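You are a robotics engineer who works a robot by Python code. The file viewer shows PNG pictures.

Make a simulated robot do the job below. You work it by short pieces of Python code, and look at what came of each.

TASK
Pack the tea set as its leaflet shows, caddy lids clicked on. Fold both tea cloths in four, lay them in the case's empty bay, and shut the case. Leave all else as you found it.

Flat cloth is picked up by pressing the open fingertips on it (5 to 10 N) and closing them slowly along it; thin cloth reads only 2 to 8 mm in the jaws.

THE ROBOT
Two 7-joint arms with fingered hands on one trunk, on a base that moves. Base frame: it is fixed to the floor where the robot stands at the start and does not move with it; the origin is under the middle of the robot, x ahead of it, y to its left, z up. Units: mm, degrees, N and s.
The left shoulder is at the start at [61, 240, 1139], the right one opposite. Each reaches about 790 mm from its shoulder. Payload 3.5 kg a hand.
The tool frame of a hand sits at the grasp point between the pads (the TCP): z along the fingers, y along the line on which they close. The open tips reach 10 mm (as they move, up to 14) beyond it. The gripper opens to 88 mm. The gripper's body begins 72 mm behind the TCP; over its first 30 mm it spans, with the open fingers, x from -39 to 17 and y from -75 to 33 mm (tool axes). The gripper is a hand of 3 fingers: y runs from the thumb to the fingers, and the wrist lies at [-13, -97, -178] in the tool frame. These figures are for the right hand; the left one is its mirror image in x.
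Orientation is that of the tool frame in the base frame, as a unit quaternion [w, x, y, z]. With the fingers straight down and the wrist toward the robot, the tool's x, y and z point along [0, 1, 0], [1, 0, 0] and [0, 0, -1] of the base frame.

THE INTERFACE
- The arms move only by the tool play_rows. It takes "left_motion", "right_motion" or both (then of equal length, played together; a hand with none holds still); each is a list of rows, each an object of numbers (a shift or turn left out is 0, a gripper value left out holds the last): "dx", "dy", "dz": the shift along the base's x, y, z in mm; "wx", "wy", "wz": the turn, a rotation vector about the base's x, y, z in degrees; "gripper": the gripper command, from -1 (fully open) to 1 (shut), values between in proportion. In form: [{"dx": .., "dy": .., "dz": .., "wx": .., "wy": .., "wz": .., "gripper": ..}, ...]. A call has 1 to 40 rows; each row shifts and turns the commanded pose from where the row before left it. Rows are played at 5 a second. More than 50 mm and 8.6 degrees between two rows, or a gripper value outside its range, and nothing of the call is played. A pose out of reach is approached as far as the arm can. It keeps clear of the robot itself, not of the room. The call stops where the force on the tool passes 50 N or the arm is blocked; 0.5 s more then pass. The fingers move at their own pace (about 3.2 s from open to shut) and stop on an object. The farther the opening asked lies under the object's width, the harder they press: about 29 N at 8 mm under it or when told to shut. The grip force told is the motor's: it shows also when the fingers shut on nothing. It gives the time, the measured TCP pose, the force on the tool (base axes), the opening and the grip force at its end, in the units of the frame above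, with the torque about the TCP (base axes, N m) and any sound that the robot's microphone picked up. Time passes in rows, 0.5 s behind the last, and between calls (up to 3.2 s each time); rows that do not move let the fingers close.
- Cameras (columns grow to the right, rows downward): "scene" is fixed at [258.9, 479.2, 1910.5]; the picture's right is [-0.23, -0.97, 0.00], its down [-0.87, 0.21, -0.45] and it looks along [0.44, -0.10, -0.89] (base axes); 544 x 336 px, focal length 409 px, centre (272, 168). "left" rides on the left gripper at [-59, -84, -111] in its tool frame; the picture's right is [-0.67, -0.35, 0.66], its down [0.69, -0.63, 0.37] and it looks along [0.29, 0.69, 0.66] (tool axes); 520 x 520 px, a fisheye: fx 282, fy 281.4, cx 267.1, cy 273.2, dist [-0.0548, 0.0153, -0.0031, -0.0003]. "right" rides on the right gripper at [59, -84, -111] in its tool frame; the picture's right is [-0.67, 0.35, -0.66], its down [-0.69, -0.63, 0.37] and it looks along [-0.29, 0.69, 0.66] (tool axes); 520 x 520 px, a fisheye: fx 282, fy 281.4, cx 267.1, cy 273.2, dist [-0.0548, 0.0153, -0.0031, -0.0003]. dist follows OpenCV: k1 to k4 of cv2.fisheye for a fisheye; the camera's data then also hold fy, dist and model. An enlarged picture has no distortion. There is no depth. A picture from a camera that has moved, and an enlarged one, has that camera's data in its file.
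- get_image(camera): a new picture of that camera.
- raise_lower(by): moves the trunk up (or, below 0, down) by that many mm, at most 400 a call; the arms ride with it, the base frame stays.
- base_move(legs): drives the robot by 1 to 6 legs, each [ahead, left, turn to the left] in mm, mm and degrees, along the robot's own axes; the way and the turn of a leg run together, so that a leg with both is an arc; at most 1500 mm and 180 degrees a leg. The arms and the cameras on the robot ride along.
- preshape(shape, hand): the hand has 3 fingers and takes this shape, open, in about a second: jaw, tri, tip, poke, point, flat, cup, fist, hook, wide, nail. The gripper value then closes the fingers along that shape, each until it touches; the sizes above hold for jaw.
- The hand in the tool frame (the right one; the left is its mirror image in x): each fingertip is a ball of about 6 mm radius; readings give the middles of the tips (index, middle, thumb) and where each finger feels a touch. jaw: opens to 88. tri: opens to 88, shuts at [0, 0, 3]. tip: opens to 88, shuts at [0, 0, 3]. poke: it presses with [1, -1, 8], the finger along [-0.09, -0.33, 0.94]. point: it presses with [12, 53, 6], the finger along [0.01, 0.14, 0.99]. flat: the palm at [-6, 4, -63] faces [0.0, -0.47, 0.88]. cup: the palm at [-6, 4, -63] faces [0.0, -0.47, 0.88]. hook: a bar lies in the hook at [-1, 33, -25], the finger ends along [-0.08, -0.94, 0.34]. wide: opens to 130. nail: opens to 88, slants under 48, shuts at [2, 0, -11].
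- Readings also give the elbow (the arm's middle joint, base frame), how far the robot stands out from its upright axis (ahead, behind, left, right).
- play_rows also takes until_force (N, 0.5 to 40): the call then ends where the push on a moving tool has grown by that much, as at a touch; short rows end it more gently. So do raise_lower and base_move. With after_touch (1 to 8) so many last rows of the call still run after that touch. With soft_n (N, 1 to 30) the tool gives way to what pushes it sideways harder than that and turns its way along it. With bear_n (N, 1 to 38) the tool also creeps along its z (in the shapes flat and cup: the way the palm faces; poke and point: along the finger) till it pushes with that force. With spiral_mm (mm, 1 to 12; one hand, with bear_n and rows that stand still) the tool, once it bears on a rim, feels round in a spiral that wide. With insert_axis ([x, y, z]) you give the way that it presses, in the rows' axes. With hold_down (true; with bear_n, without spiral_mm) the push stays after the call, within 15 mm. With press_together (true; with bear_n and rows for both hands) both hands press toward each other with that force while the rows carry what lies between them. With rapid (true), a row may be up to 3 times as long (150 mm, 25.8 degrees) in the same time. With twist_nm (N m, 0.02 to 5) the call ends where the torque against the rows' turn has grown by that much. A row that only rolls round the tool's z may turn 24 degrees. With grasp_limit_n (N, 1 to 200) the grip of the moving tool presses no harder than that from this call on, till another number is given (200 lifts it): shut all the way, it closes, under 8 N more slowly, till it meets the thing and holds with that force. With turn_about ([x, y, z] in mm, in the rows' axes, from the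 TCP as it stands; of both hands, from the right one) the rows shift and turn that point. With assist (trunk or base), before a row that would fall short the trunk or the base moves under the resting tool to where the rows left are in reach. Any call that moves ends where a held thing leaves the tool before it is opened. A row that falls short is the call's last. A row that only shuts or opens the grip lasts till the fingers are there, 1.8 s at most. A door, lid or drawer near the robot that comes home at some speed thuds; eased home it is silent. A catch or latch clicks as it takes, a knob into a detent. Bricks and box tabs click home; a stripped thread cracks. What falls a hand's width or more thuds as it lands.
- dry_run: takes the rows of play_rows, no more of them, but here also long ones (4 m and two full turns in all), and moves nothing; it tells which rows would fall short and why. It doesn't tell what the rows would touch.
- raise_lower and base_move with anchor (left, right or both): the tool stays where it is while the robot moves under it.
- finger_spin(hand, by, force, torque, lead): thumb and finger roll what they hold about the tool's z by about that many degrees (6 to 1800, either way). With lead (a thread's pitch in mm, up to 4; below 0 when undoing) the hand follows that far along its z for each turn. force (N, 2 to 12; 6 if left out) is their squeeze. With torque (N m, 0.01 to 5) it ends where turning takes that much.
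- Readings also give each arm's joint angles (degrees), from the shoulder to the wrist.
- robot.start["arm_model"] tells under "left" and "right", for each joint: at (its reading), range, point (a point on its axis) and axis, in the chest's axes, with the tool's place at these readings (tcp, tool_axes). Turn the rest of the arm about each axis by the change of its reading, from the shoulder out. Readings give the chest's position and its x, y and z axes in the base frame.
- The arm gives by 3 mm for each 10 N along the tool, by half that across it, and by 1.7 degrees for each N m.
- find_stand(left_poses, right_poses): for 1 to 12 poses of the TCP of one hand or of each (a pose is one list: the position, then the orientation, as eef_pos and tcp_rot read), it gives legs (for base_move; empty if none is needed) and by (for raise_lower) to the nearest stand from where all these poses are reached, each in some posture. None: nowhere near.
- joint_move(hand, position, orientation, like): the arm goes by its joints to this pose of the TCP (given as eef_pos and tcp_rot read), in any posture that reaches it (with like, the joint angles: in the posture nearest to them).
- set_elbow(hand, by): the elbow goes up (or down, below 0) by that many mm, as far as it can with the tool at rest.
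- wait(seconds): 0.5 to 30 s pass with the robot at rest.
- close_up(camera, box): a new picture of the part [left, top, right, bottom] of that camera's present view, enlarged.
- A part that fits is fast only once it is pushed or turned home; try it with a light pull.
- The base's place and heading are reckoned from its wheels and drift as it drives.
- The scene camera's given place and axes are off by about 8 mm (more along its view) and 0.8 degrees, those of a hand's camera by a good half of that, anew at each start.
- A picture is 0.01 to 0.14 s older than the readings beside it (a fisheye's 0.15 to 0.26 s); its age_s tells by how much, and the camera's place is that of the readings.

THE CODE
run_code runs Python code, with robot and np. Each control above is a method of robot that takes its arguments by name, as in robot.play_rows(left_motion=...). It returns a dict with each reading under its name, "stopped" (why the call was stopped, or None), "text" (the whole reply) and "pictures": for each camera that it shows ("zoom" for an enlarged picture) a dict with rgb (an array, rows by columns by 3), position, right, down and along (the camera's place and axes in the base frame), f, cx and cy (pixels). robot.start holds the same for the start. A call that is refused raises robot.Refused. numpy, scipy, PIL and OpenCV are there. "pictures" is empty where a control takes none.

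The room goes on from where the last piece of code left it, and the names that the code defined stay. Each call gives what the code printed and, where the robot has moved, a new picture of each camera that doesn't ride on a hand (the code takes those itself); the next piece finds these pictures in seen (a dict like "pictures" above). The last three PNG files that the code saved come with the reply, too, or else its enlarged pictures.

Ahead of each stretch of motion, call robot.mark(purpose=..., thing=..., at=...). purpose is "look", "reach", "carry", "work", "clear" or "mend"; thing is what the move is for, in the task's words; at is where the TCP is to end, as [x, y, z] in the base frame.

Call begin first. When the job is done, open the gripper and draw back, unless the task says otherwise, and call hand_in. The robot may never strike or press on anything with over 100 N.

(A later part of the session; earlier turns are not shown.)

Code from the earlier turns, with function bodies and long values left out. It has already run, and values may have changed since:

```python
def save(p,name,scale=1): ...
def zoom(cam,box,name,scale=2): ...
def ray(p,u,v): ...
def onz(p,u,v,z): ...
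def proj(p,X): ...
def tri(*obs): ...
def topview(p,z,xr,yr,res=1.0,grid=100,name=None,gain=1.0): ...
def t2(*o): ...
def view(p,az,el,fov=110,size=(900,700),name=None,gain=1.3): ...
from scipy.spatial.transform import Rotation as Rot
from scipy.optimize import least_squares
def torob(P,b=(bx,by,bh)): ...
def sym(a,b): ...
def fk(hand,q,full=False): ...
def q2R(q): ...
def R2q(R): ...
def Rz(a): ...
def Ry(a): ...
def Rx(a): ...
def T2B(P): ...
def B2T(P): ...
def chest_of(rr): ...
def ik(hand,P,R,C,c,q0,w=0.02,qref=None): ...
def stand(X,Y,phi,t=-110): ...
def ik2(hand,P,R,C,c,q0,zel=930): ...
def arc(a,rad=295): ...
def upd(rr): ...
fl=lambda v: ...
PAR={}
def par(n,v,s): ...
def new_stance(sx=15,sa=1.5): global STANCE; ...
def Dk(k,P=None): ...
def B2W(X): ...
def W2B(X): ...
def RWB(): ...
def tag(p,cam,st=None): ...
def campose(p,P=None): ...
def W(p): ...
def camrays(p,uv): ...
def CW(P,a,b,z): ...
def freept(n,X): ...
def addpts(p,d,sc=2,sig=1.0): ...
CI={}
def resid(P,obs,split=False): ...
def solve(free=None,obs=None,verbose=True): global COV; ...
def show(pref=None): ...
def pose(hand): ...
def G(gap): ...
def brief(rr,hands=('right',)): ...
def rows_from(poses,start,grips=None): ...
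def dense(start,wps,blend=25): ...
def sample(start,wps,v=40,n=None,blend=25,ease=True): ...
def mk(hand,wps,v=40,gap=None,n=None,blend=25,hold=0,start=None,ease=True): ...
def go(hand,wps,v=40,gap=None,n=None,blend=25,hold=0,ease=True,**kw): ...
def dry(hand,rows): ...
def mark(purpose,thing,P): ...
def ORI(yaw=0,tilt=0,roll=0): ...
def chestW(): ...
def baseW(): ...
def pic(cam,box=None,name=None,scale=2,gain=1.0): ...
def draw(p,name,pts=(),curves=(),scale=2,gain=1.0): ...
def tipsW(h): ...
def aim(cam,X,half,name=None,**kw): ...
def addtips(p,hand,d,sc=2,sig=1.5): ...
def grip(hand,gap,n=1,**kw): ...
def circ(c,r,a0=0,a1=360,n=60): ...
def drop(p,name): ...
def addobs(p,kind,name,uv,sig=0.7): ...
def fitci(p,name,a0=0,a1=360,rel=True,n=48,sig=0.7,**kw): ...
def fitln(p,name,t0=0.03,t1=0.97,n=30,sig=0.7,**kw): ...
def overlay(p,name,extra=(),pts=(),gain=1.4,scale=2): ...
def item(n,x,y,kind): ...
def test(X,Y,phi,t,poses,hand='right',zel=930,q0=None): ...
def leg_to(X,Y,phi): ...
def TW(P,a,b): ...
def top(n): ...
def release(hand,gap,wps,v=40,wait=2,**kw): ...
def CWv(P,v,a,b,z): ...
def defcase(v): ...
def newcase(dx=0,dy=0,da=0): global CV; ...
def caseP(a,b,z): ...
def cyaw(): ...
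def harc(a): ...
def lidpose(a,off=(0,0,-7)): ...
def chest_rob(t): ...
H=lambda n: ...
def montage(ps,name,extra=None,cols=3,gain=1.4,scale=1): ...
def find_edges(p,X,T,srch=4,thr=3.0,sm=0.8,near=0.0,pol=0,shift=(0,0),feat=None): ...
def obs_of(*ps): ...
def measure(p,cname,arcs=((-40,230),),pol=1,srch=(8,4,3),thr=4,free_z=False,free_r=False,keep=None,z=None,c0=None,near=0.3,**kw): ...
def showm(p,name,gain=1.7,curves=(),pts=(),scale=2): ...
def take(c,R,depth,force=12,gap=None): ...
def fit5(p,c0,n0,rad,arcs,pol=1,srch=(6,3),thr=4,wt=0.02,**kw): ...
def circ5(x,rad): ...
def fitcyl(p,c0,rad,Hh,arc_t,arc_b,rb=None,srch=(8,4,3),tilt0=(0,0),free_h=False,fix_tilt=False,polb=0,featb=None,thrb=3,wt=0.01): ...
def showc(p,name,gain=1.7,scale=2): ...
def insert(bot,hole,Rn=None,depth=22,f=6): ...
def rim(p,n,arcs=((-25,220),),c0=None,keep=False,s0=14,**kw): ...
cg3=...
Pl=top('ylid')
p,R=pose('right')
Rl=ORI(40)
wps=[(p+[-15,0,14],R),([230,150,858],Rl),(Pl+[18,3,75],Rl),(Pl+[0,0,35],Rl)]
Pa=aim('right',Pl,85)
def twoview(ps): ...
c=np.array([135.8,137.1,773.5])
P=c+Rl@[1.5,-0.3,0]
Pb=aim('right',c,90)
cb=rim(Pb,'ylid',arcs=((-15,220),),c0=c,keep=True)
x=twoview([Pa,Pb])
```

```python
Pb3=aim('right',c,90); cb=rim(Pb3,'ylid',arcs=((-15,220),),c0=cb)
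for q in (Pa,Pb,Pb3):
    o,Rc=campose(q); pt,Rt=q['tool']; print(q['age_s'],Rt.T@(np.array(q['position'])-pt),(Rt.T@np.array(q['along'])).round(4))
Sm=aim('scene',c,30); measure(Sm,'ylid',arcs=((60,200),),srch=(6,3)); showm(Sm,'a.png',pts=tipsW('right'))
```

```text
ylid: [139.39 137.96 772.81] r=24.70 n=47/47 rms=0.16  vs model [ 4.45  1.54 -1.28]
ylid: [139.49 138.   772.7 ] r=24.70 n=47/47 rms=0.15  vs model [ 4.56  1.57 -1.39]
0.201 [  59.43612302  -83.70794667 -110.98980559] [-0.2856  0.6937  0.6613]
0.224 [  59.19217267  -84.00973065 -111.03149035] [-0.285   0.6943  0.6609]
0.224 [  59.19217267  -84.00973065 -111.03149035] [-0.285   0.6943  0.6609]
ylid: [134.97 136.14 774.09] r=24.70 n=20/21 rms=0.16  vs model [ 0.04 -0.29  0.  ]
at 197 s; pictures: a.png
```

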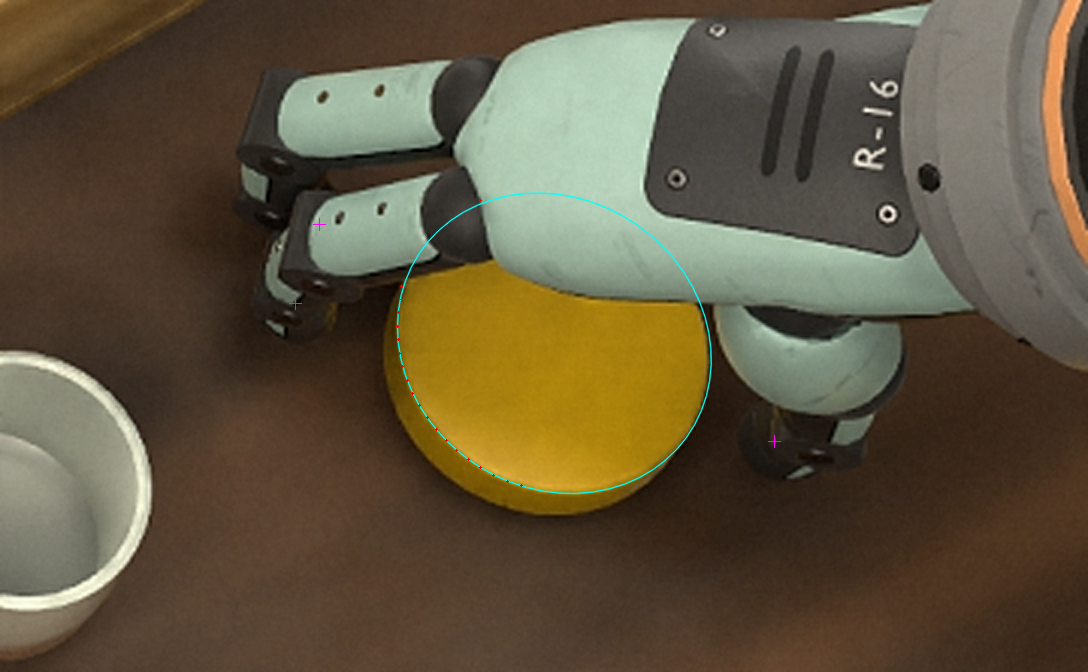

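```python
p,R=pose('right')
r=brief(robot.play_rows(right_motion=[dict(dz=1.2,gripper=1.0),{}],grasp_limit_n=20))
par('lidRa',24.2,1)
CI['lid']=lambda P:(np.array([0,0,776.]),P['lidRa'])
Pb2=aim('right',c,90); c2=rim(Pb2,'lid',arcs=((10,205),),c0=[136,137.3,776]); xl=fitcyl(Pb2,c2,24.2,10.5,((10,205),),((120,205),),rb=24.7,free_h=True,fix_tilt=True,polb=1); showc(Pb2,'a.png'); HLID=xl[5]
p,R=pose('right'); inh=R.T@(c2-p); print('in hand',inh)
Ry_=ORI(25); cy3=np.array([399.7,269.3,815.0]); T=cy3+[0,0,19+14]-Ry_@inh
wps=[(p+[0,0,45],R),(p+[20,5,88],R),([300,200,876],ORI(30)),(T+[-15,-8,25],Ry_),(T,Ry_)]
mark('carry','yellow caddy lid (onto the yellow caddy)',T-[0,0,22])
r=go('right',wps,v=38,blend=12,hold=2)
p,R=pose('right'); Pc=aim('right',cy3+[0,0,15],95)
x2=fitcyl(Pc,p+R@inh,24.2,HLID,((10,205),),((120,205),),rb=24.7,polb=1)
ch=rim(Pc,'ycad3',arcs=((100,255),),c0=cy3,s0=8); showc(Pc,'b.png'); print(p)
```

```text
t=197.6 stop=None
 right: W[135.1 137.9 773.2] rot[-0.2 -0.1 40.1] F[-0.3 -0.2  0.6] gap 48.0 grip 0.2 elbow [-119. -144. 1015.] q[-39, 49, 9, 135, 48, -53, 31]
  > right joints allow a turn about the tool's z of: [80.0, -30.0]
lid: [136.71 137.44 776.  ] r=24.20 n=39/39 rms=0.16  vs model [136.71 137.44   0.  ]
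lid: [137.1  137.59 775.56] r=24.20 n=39/39 rms=0.14  vs model [137.1  137.59  -0.44]
cyl top [136.68, 137.37, 776.03] tilt [0.0, 0.0] H 10.19 bottom [136.68, 137.37, 765.84] n [48, 21] med 0.07
in hand [-1.56531233  1.33945834 -2.34824581]
t=200.6 stop=None
 right: W[398.  270.1 846.5] rot[-0.1  0.5 24.9] F[-0.4 -0.  -1.3] gap 36.4 grip 20.0 elbow [ 133.   -3. 1013.] q[27, 61, -16, 95, 65, -76, 56]
  > left_mean force: [-1.54, 0.78, 0.1]
  > right_mean force: [-0.2, -0.34, -1.48]
  > right_touch: [[5.1, 21.8, 4.8], [-8.5, 21.1, 4.5], [0.0, -24.4, 3.2]]
  > right joints allow a turn about the tool's z of: [100.0, -110.0]
cyl top [398.11, 268.76, 849.69] tilt [-0.85, 1.43] H 10.19 bottom [397.85, 268.61, 839.5] n [47, 15] med 0.08
ycad3: [399.14 267.95 815.  ] r=24.70 n=26/30 rms=0.05  vs model [ 0.14 -0.05  2.95]
ycad3: [399.97 267.9  813.39] r=24.70 n=28/28 rms=0.09  vs model [ 0.97 -0.1   1.35]
[398.00662811 270.10105136 846.5       ]
at 201 s; pictures: scene, a.png, b.png
```

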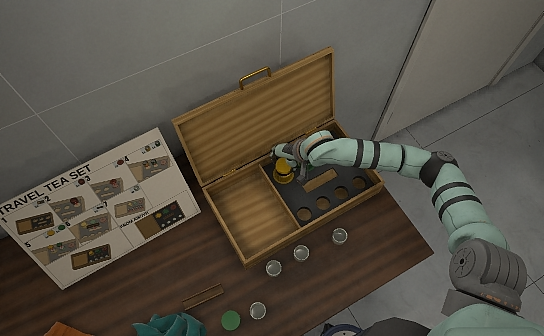

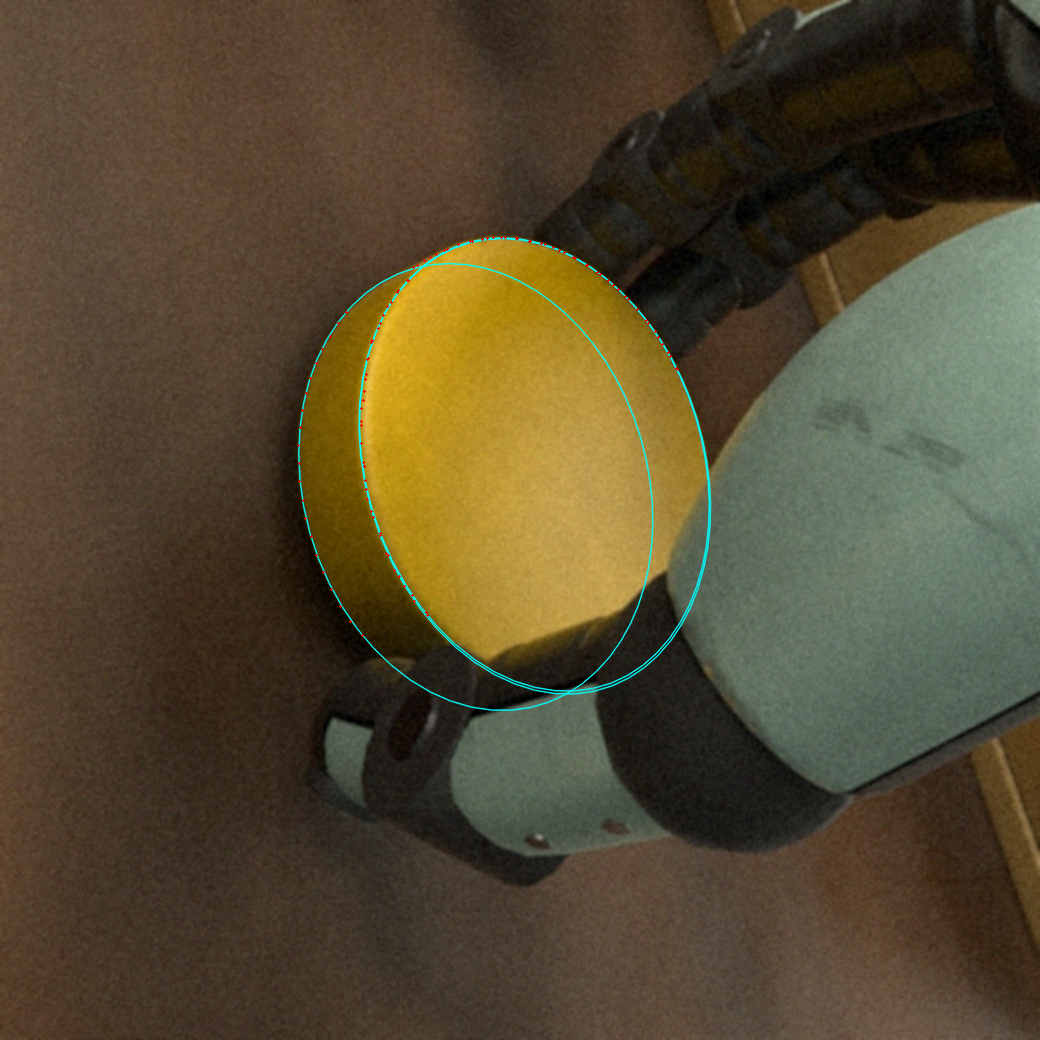

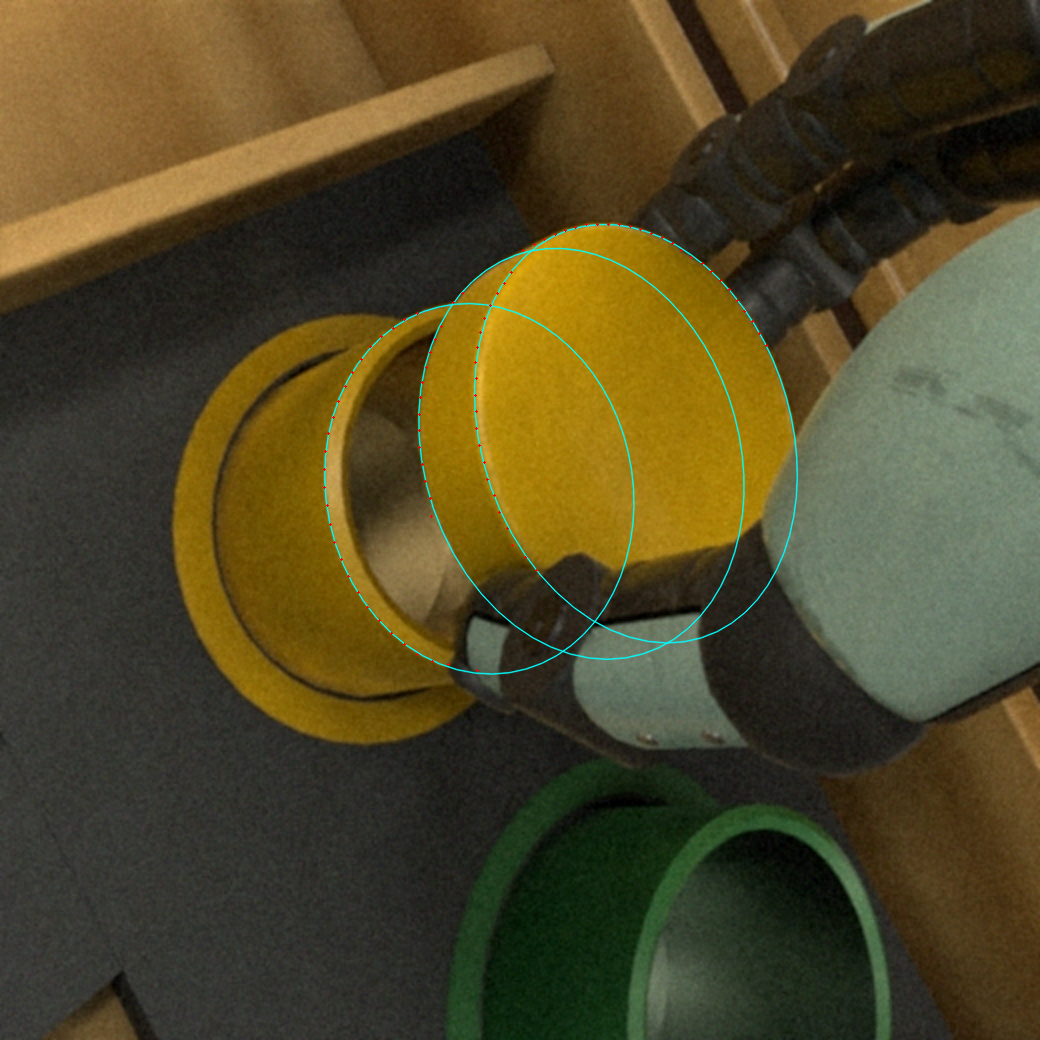

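```python
p,R=pose('right'); Q=Rot.from_rotvec([-0.85,1.43,0],degrees=True).as_matrix(); Rn=Q.T@R; ib=R.T@(np.array([397.85,268.61,839.5])-p)
ch=np.array([399.4,267.9,814.5]); T=ch-Rn@ib; print(T)
r=go('right',[(T+[0,0,12],Rn)],v=6,hold=1); print('err',(T+[0,0,12]-pose('right')[0]).round(2))
r=go('right',[(T-[0,0,3],Rn)],v=2.5,until_force=7,ease=False)
p,R=pose('right'); print('above home',p[2]-T[2])
Pc=aim('right',ch,85); x2=fitcyl(Pc,p+R@ib+[0,0,HLID],24.2,HLID,((10,205),),((120,205),),rb=24.7,polb=0); draw(Pc,'a.png',gain=1.8)
Sm=aim('scene',ch,22); draw(Sm,'b.png',gain=1.6)
```

```text
[399.38162039 269.2870258  821.52307541]
t=201.9 stop=None
 right: W[399.1 269.6 833.2] rot[ 0.2 -1.3 24.9] F[-0.8 -0.8 -1.2] gap 36.4 grip 19.4 elbow [ 126.   -6. 1004.] q[25, 60, -16, 95, 61, -72, 55]
  > right_touch: [[5.0, 22.6, 2.7], [-7.9, 20.8, 3.9], [-0.4, -24.6, 3.2]]
  > right joints allow a turn about the tool's z of: [130.0, -110.0]
err [ 0.25 -0.35  0.32]
t=203.8 stop=stopped in row 6 (right hand): the force on the tool changed by as much as was asked; the commanded pose now lies on the row's line, as far along as the tool got
 right: W[399.6 269.4 824. ] rot[ 0.2 -1.3 24.9] F[-0.6 -0.5  2. ] gap 37.2 grip 20.1 elbow [ 124.   -4. 1000.] q[25, 59, -17, 94, 60, -71, 54]
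  > right_touch: [[4.1, 21.7, 2.9], [-7.8, 21.2, 2.6], [-0.7, -26.1, 3.7]]
  > right joints allow a turn about the tool's z of: [130.0, -110.0]
  > stopped in row 6 (right hand): the force on the tool changed by as much as was asked; the commanded pose now lies on the row's line, as far along as the tool got
above home 2.476924594455568
cyl top [393.33, 267.37, 834.9] tilt [-1.01, 3.53] H 10.19 bottom [392.7, 267.19, 824.72] n [46, 19] med 0.1
at 204 s; pictures: scene, a.png, b.png
```

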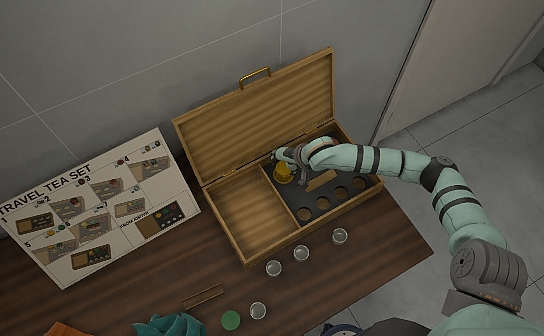

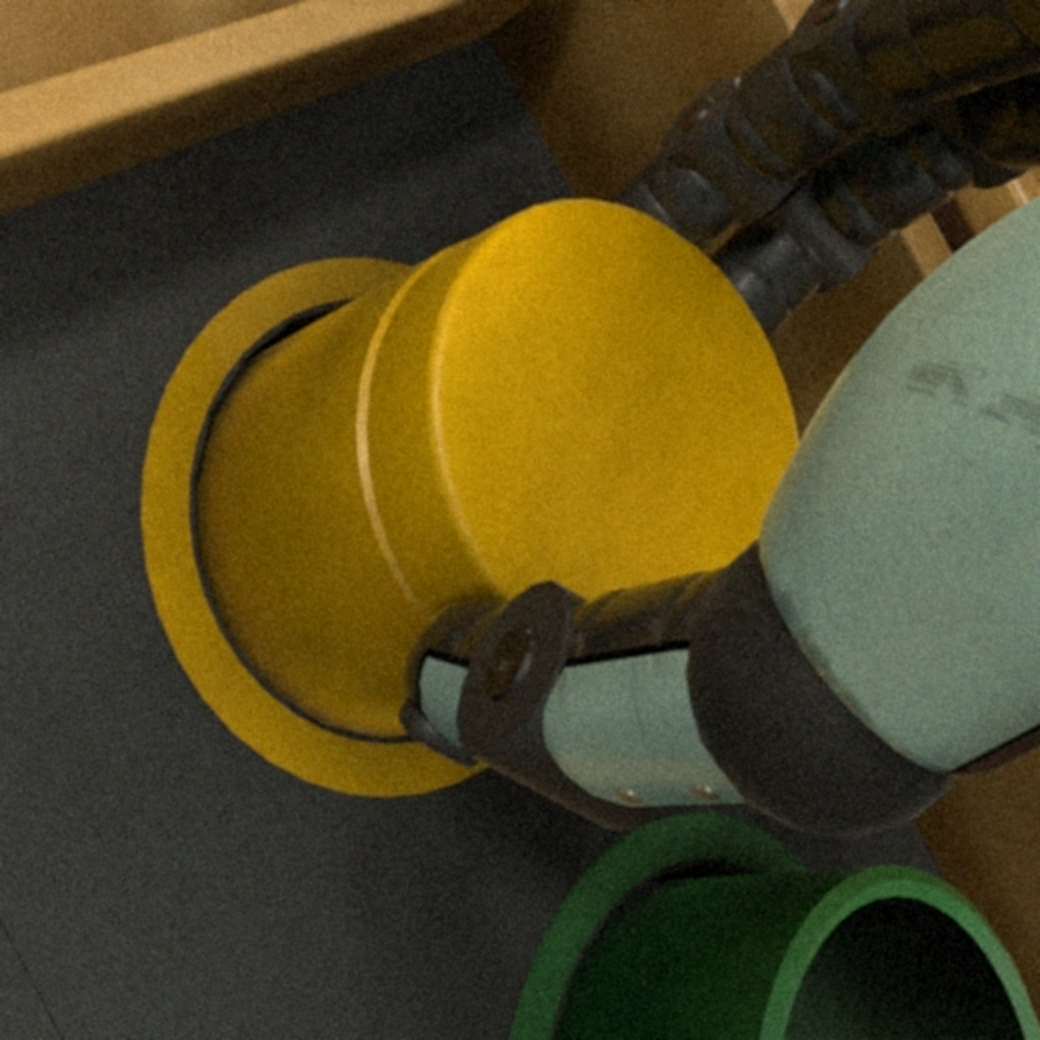

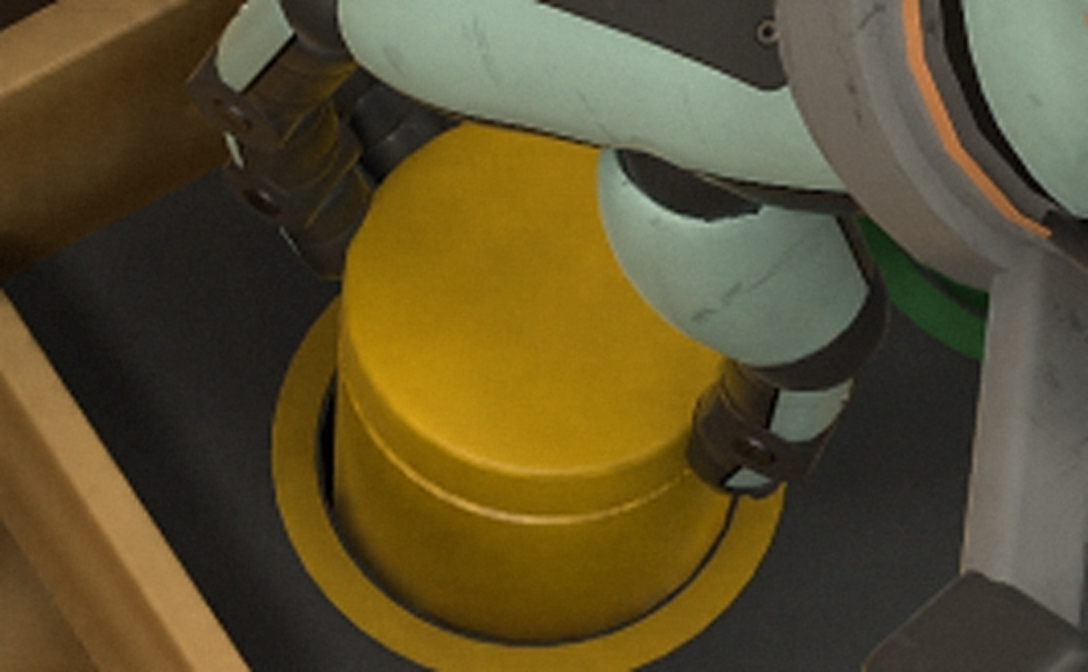

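```python
mark('work','yellow caddy lid (press until it clicks)',T)
p,R=pose('right')
r=go('right',[(p-[0,0,13],R)],n=9,until_force=32,ease=False,grasp_limit_n=29)
Pc=aim('right',ch,85); draw(Pc,'a.png',gain=1.8)
Sm=aim('scene',ch,22); draw(Sm,'b.png',gain=1.6)
```

```text
t=206.0 stop=None
 right: W[399.3 270.4 821.1] rot[ 0.1 -1.6 24.9] F[-0.8 -3.  20.1] gap 34.8 grip 28.9 elbow [124.  -1. 997.] q[25, 59, -17, 93, 60, -70, 53]
  > right_touch: [[3.6, 21.8, 3.2], [-7.8, 21.8, 3.1], [-2.0, -26.6, 2.1]]
  > right joints allow a turn about the tool's z of: [130.0, -100.0]
  > heard: snap
at 206 s; pictures: scene, a.png, b.png
```

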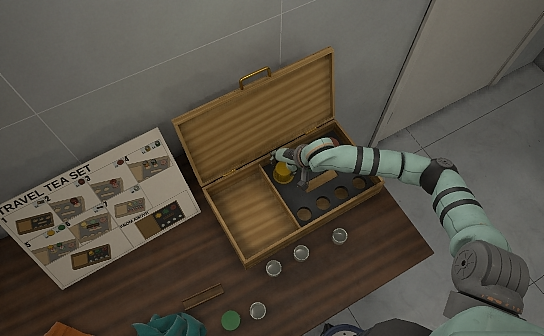

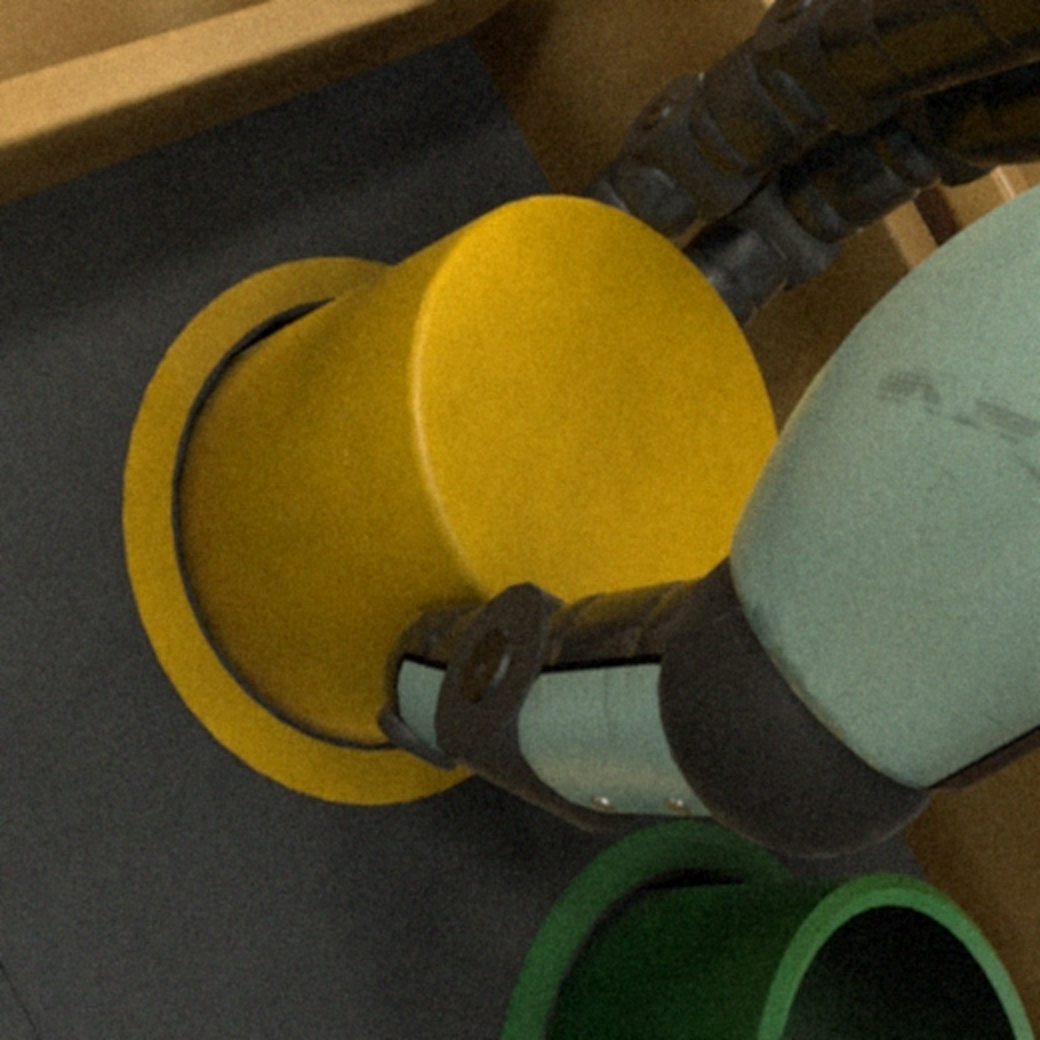

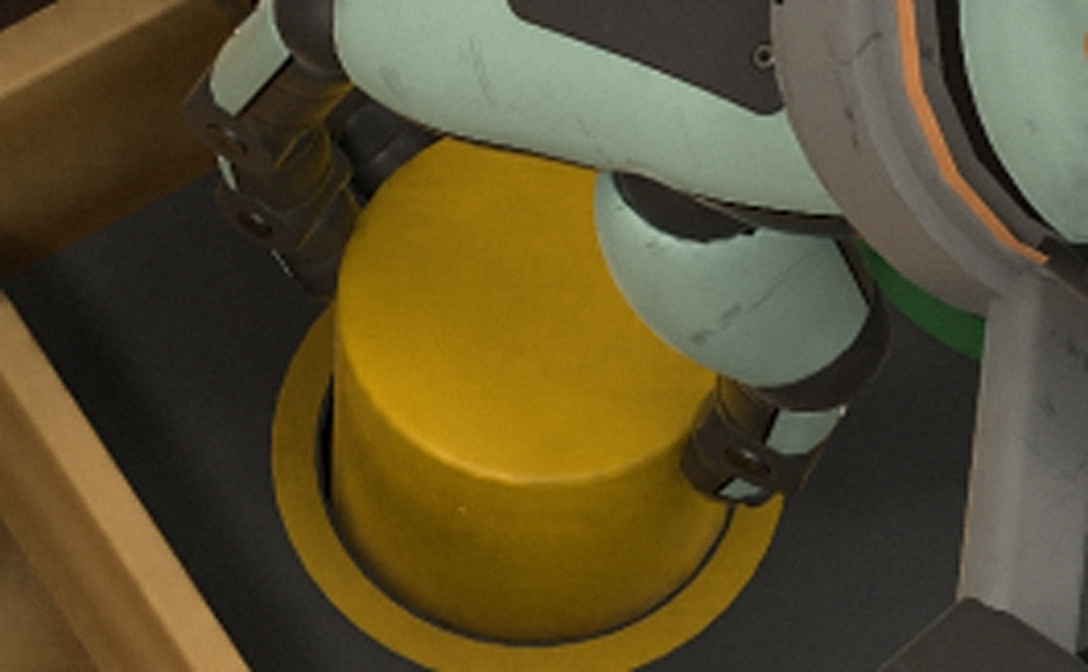

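```python
p,R=pose('right'); Pl=top('glid2'); Pl[2]=776; Rl=ORI(45)
mark('reach','green caddy lid',Pl)
p0=np.array([399.6,269.4,821.])
rows=[dict(dz=6.),dict(dz=4.),dict(gripper=G(58)),{}]+mk('right',[(p0+[0,0,45],R),(p0+[-40,40,62],R),(Pl+[50,-60,95],Rl),(Pl+[0,0,70],Rl),(Pl+[0,0,35],Rl)],v=42,blend=15,hold=2,start=(p0,R))
rows[8]['gripper']=G(64)
r=brief(robot.play_rows(right_motion=rows))
Pa=aim('right',Pl,85); c=rim(Pa,'lid',arcs=((-35,230),),c0=Pl,feat=lambda im:im[...,1]*1.5-im[...,0]*0.5); showm(Pa,'a.png')
```

```text
t=211.7 stop=None
 right: W[107.4 596.2 809.9] rot[-0.1  0.1 44.8] F[-1.5 -0.1 -0.1] gap 61.8 grip 0.1 elbow [101. 239. 940.] q[50, 18, -52, 98, 45, -102, 90]
  > left_mean force: [-0.5, 1.15, -0.54]
  > right_mean force: [-1.49, -0.21, -0.34]
  > right joints allow a turn about the tool's z of: [60.0, -150.0]
lid: [107.9  594.61 776.  ] r=24.20 n=53/53 rms=0.12  vs model [107.9  594.61   0.  ]
lid: [107.64 594.53 776.38] r=24.20 n=53/53 rms=0.10  vs model [1.0764e+02 5.9453e+02 3.8000e-01]
at 212 s; pictures: scene, a.png
```

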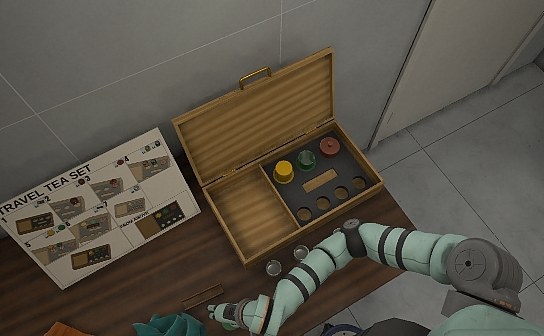

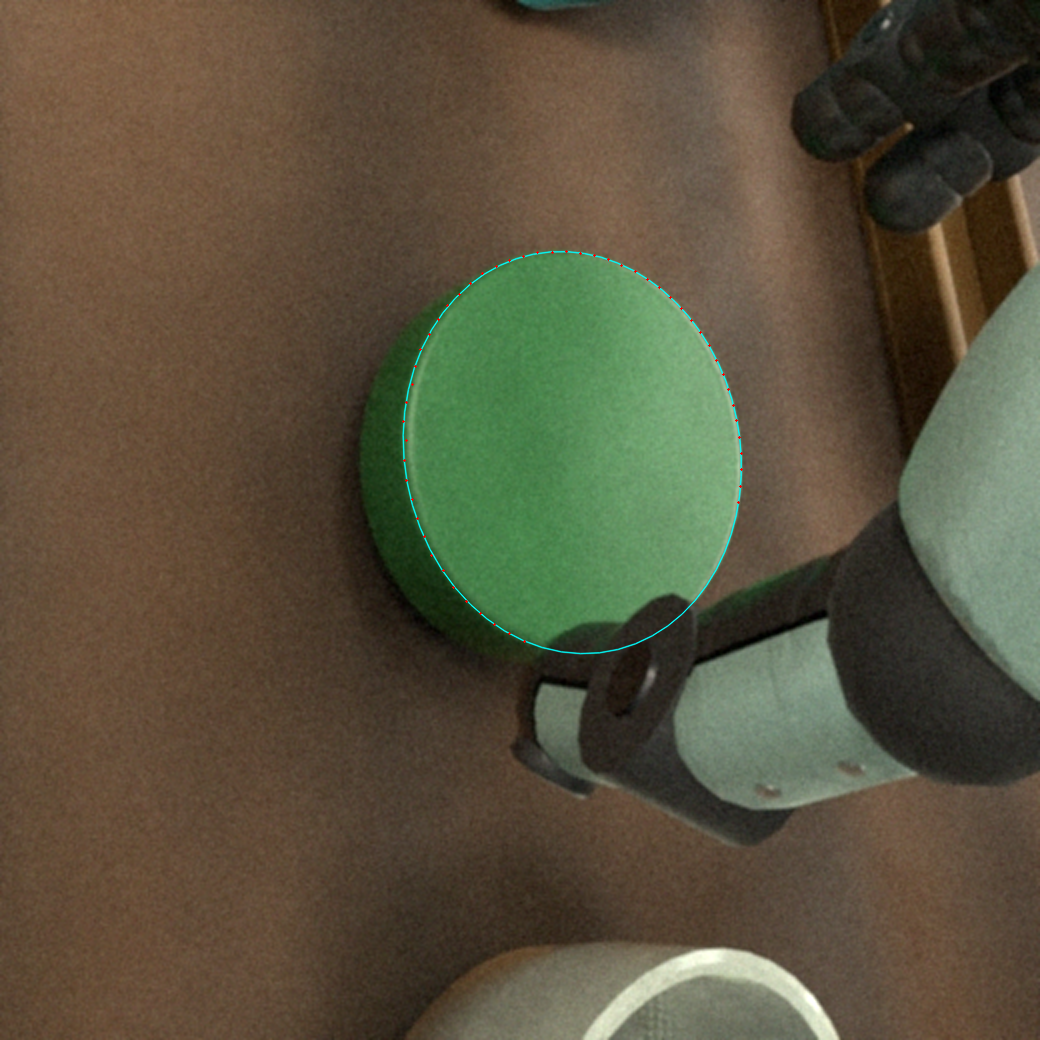

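```python
Sc1=aim('right',[200,635,765],100)
gf=lambda im:im[...,1]*1.5-im[...,0]*0.5
P=c+Rl@[1.5,-0.5,0]
r=go('right',[(np.r_[P[:2],c[2]+14],Rl),(np.r_[P[:2],773.6],Rl)],v=15,blend=5,until_force=7)
if not r['stopped']:
    grip('right',0,n=2,grasp_limit_n=20)
    Pb2=aim('right',c,90); c2=rim(Pb2,'lid',arcs=((10,205),),c0=c,feat=gf)
    p,R=pose('right'); inh=R.T@(c2-p); print('in hand',inh)
    Ry_=ORI(25); T=cg3+[0,0,19+14]-Ry_@inh
    wps=[(p+[0,0,45],R),(p+[20,-20,98],R),(T+[-60,70,34],Ry_),(T+[-10,10,25],Ry_),(T,Ry_)]
    mark('carry','green caddy lid (onto the green caddy)',T-[0,0,22])
    r=go('right',wps,v=42,blend=12,hold=2)
    p,R=pose('right'); Pc=aim('right',cg3+[0,0,15],95)
    x2=fitcyl(Pc,p+R@inh,24.2,HLID,((10,205),),((120,205),),rb=24.7,polb=0,thrb=2)
    ch=rim(Pc,'gcad3',arcs=((100,255),),c0=cg3,s0=8); showc(Pc,'b.png',2); print(p)
```

```text
t=213.7 stop=None
 right: W[106.4 594.7 773.6] rot[-0.1  0.2 45.4] F[-0.5 -0.2 -0.8] gap 61.8 grip 0.0 elbow [ 99. 234. 934.] q[49, 18, -56, 94, 40, -94, 88]
  > right joints allow a turn about the tool's z of: [60.0, -140.0]
t=215.5 stop=None
 right: W[106.3 594.9 774.1] rot[-0.1  0.2 45.4] F[-0.5 -0.1  0.1] gap 38.4 grip 19.4 elbow [ 99. 234. 935.] q[49, 18, -56, 94, 41, -94, 88]
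  > left_mean force: [-0.48, 1.18, -0.47]
  > right_mean force: [-0.45, -0.27, -0.5]
  > right_touch: [[5.0, 24.2, 3.9], [-8.8, 23.1, 2.9], [0.6, -22.4, 3.6]]
  > right joints allow a turn about the tool's z of: [60.0, -140.0]
lid: [108.46 595.88 776.38] r=24.20 n=39/39 rms=0.23  vs model [1.0846e+02 5.9588e+02 3.8000e-01]
lid: [108.47 595.89 776.35] r=24.20 n=39/39 rms=0.21  vs model [1.0847e+02 5.9589e+02 3.5000e-01]
in hand [-0.85933682  2.1984328  -2.25824968]
t=220.0 stop=None
 right: W[400.  189.5 845.4] rot[ 0.2 -0.2 24.9] F[-0.6  0.5 -1. ] gap 37.2 grip 20.1 elbow [ 101.  -56. 1028.] q[13, 67, -6, 96, 70, -67, 45]
  > left_mean force: [0.62, 1.34, -0.98]
  > right_mean force: [-0.63, -0.85, -1.24]
  > right_touch: [[5.2, 23.9, 4.1], [-8.1, 23.2, 3.4], [0.0, -23.0, 2.5]]
  > right joints allow a turn about the tool's z of: [90.0, -110.0]
cyl top [400.92, 191.11, 846.95] tilt [-1.56, 1.41] H 10.19 bottom [400.67, 190.83, 836.77] n [37, 21] med 0.05
gcad3: [401.07 189.03 814.59] r=24.70 n=26/29 rms=0.05  vs model [0.27 0.53 2.54]
gcad3: [401.55 188.95 813.59] r=24.70 n=27/28 rms=0.12  vs model [0.75 0.45 1.55]
[400.04251843 189.52844342 845.4       ]
at 220 s; pictures: scene, b.png
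```

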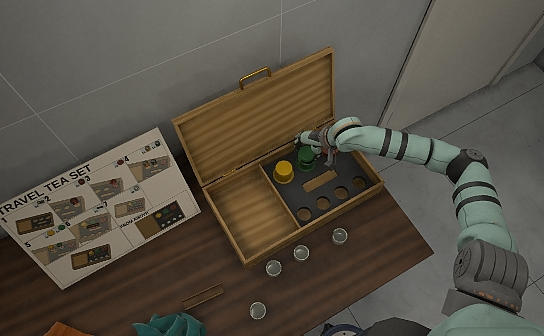

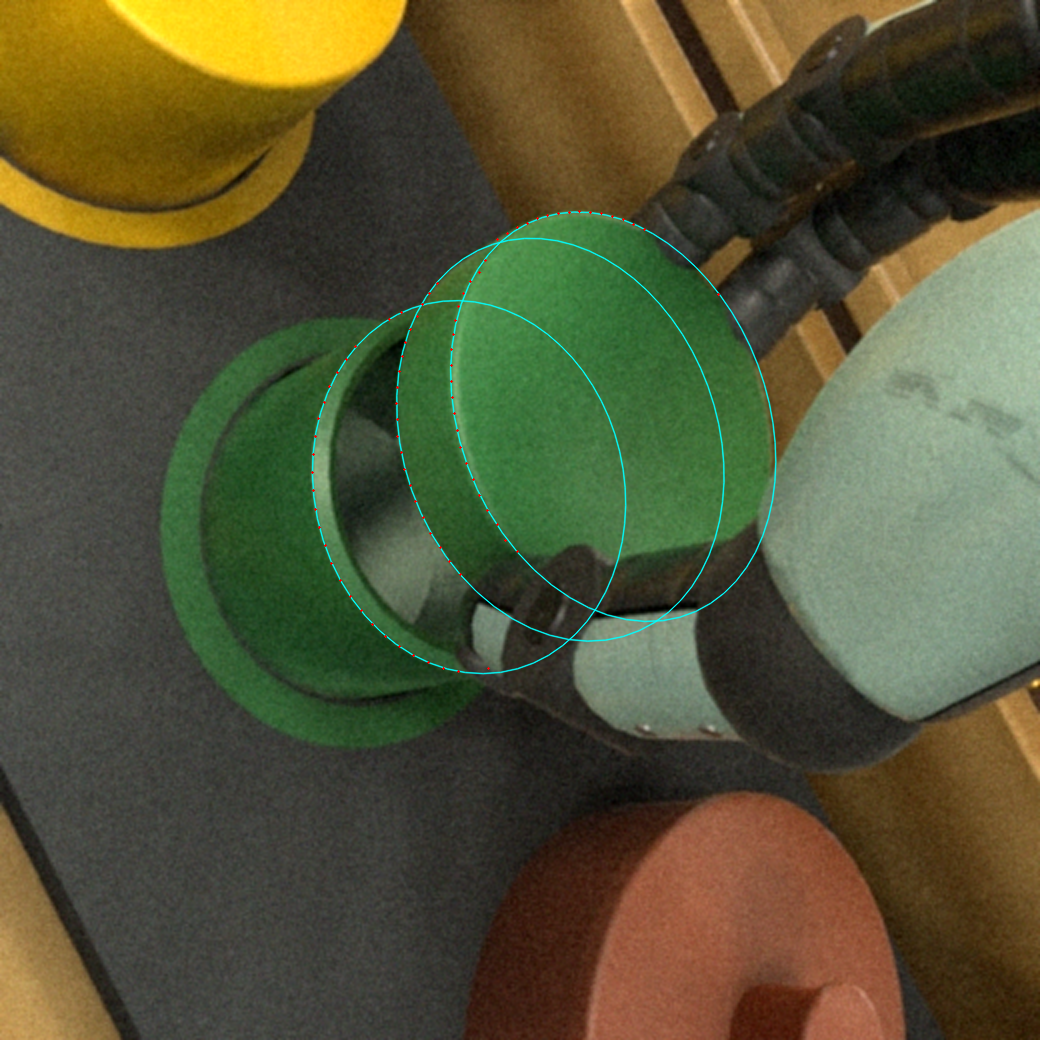

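```python
import inspect
print(pose('right'))
```

```text
(array([400.04251843, 189.52844342, 845.4       ]), array([[-4.21164547e-01,  9.06983726e-01,  9.71822721e-04],
       [ 9.06977300e-01,  4.21156886e-01,  4.36514154e-03],
       [ 3.54982251e-03,  2.71986401e-03, -9.99990000e-01]]))
at 220 s; pictures: none, as the robot has not moved
```

```python
bottom=np.array([400.67,190.83,836.77]); rimg=np.array([401.3,189.0,814.4]); tilt=[-1.56,1.41]
p,R=pose('right'); Q=Rot.from_rotvec([*tilt,0],degrees=True).as_matrix(); Rn=Q.T@R; ib=R.T@(bottom-p); T=rimg-Rn@ib
print(T)
mark('carry','green caddy lid',T)
r=go('right',[(T+[0,0,12],Rn)],v=6)
print('err',(T+[0,0,12]-pose('right')[0]).round(2))
r=go('right',[(T-[0,0,3],Rn)],v=2.5,until_force=7,ease=False)
print('above home',pose('right')[0]-T)
pz=pic('right',None,'a')
```

```text
[400.46081519 187.46421855 822.97332064]
t=220.8 stop=None
 right: W[400.2 187.2 835. ] rot[ 1.  -1.7 25. ] F[-0.1 -0.6 -1.4] gap 36.8 grip 17.0 elbow [  94.  -58. 1021.] q[11, 66, -5, 96, 68, -64, 43]
  > right_touch: [[4.1, 24.9, 4.3], [-7.6, 22.7, 4.3], [1.0, -23.0, 2.9]]
  > right joints allow a turn about the tool's z of: [150.0, -120.0]
err [ 0.24  0.24 -0.03]
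t=222.8 stop=stopped in row 7 (right hand): the force on the tool changed by as much as was asked; the commanded pose now lies on the row's line, as far along as the tool got
 right: W[400.2 187.5 826.5] rot[ 0.7 -2.5 25. ] F[0.3 0.4 1.8] gap 37.6 grip 19.6 elbow [  91.  -56. 1015.] q[11, 65, -5, 95, 66, -62, 43]
  > right_touch: [[3.7, 23.5, 3.4], [-8.2, 23.3, 4.5], [1.1, -22.7, 3.2]]
  > right joints allow a turn about the tool's z of: [140.0, -110.0]
  > stopped in row 7 (right hand): the force on the tool changed by as much as was asked; the commanded pose now lies on the row's line, as far along as the tool got
above home [-0.26595455  0.07757144  3.52667936]
Traceback (most recent call last):
  File "code101", line 9, in <module>
    pz=pic('right',None,'a')
  File "code38", line 9, in pic
    if name: draw(p,name,scale=scale,gain=gain)
             ~~~~^^^^^^^^^^^^^^^^^^^^^^^^^^^^^^
  File "code38", line 19, in draw
    Image.fromarray(im).save(name)
    ~~~~~~~~~~~~~~~~~~~~~~~~^^^^^^
ValueError: unknown file extension:
at 223 s; pictures: scene
```

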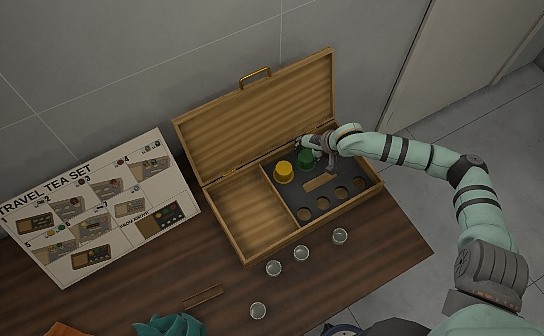

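```python
pz=aim('right',rimg+[0,0,3],45); draw(pz,'a.png')
```

```text
at 223 s; pictures: a.png
```

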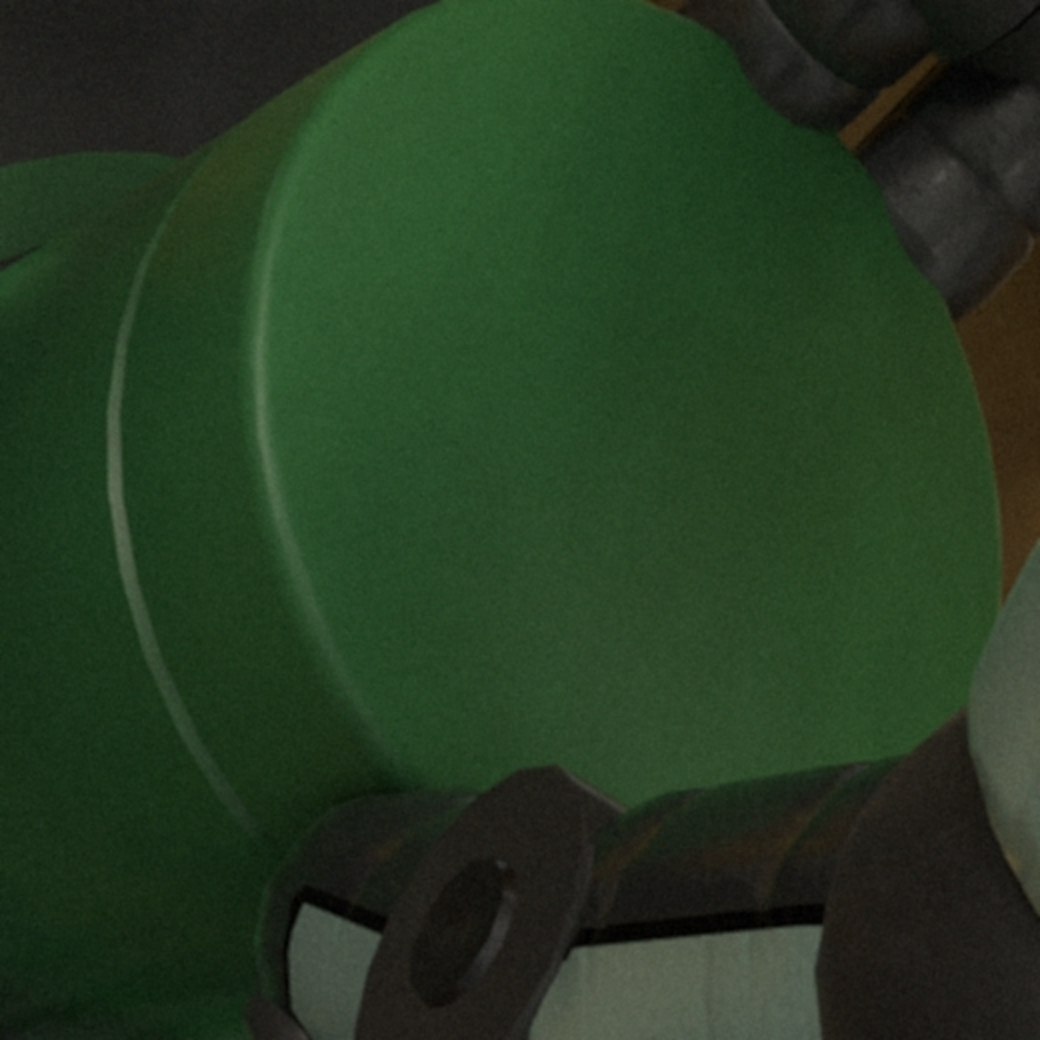

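```python
p,R=pose('right')
mark('work','green caddy lid',T)
r=go('right',[(p-[0,0,13],Rn)],n=9,until_force=32,ease=False,grasp_limit_n=29)
print(pose('right')[0]-T)
```

```text
t=224.8 stop=None
 right: W[399.6 188.4 823.8] rot[ 1.1 -2.4 24.5] F[ 1.4 -2.9 19.9] gap 35.2 grip 29.7 elbow [  92.  -54. 1012.] q[11, 64, -6, 94, 65, -62, 43]
  > right_touch: [[4.8, 24.8, 2.9], [-7.7, 22.1, 3.6], [-1.2, -22.9, 2.9]]
  > right joints allow a turn about the tool's z of: [140.0, -110.0]
  > heard: snap
[-0.88586844  0.94111458  0.82667936]
at 225 s; pictures: scene
```

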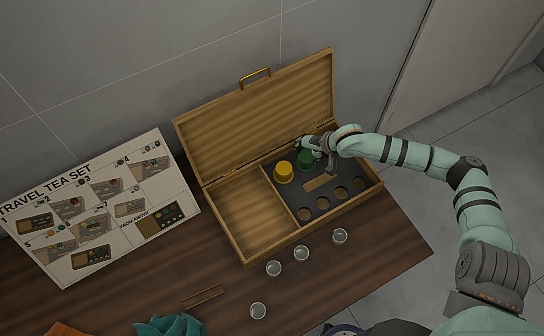

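```python
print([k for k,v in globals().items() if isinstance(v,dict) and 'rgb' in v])
draw(Sc1,'a.png',gain=1.6)
z=pic('scene',[170,270,240,320],'b.png',gain=1.5)
z=pic('scene',[110,180,200,250],'c.png',gain=1.3)
```

```text
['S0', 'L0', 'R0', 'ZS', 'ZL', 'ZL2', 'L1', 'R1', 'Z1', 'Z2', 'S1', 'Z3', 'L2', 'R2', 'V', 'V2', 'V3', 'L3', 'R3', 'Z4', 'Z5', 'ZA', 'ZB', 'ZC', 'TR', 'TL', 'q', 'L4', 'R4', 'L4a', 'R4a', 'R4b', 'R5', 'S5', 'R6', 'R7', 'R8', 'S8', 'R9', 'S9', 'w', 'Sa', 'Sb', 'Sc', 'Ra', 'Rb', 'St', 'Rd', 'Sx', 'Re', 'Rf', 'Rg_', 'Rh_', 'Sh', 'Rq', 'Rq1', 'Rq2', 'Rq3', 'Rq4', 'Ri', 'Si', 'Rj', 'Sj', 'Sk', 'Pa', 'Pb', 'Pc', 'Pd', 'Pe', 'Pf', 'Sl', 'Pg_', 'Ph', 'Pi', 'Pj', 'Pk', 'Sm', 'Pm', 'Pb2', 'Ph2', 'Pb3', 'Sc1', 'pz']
at 225 s; pictures: a.png, b.png, c.png
```

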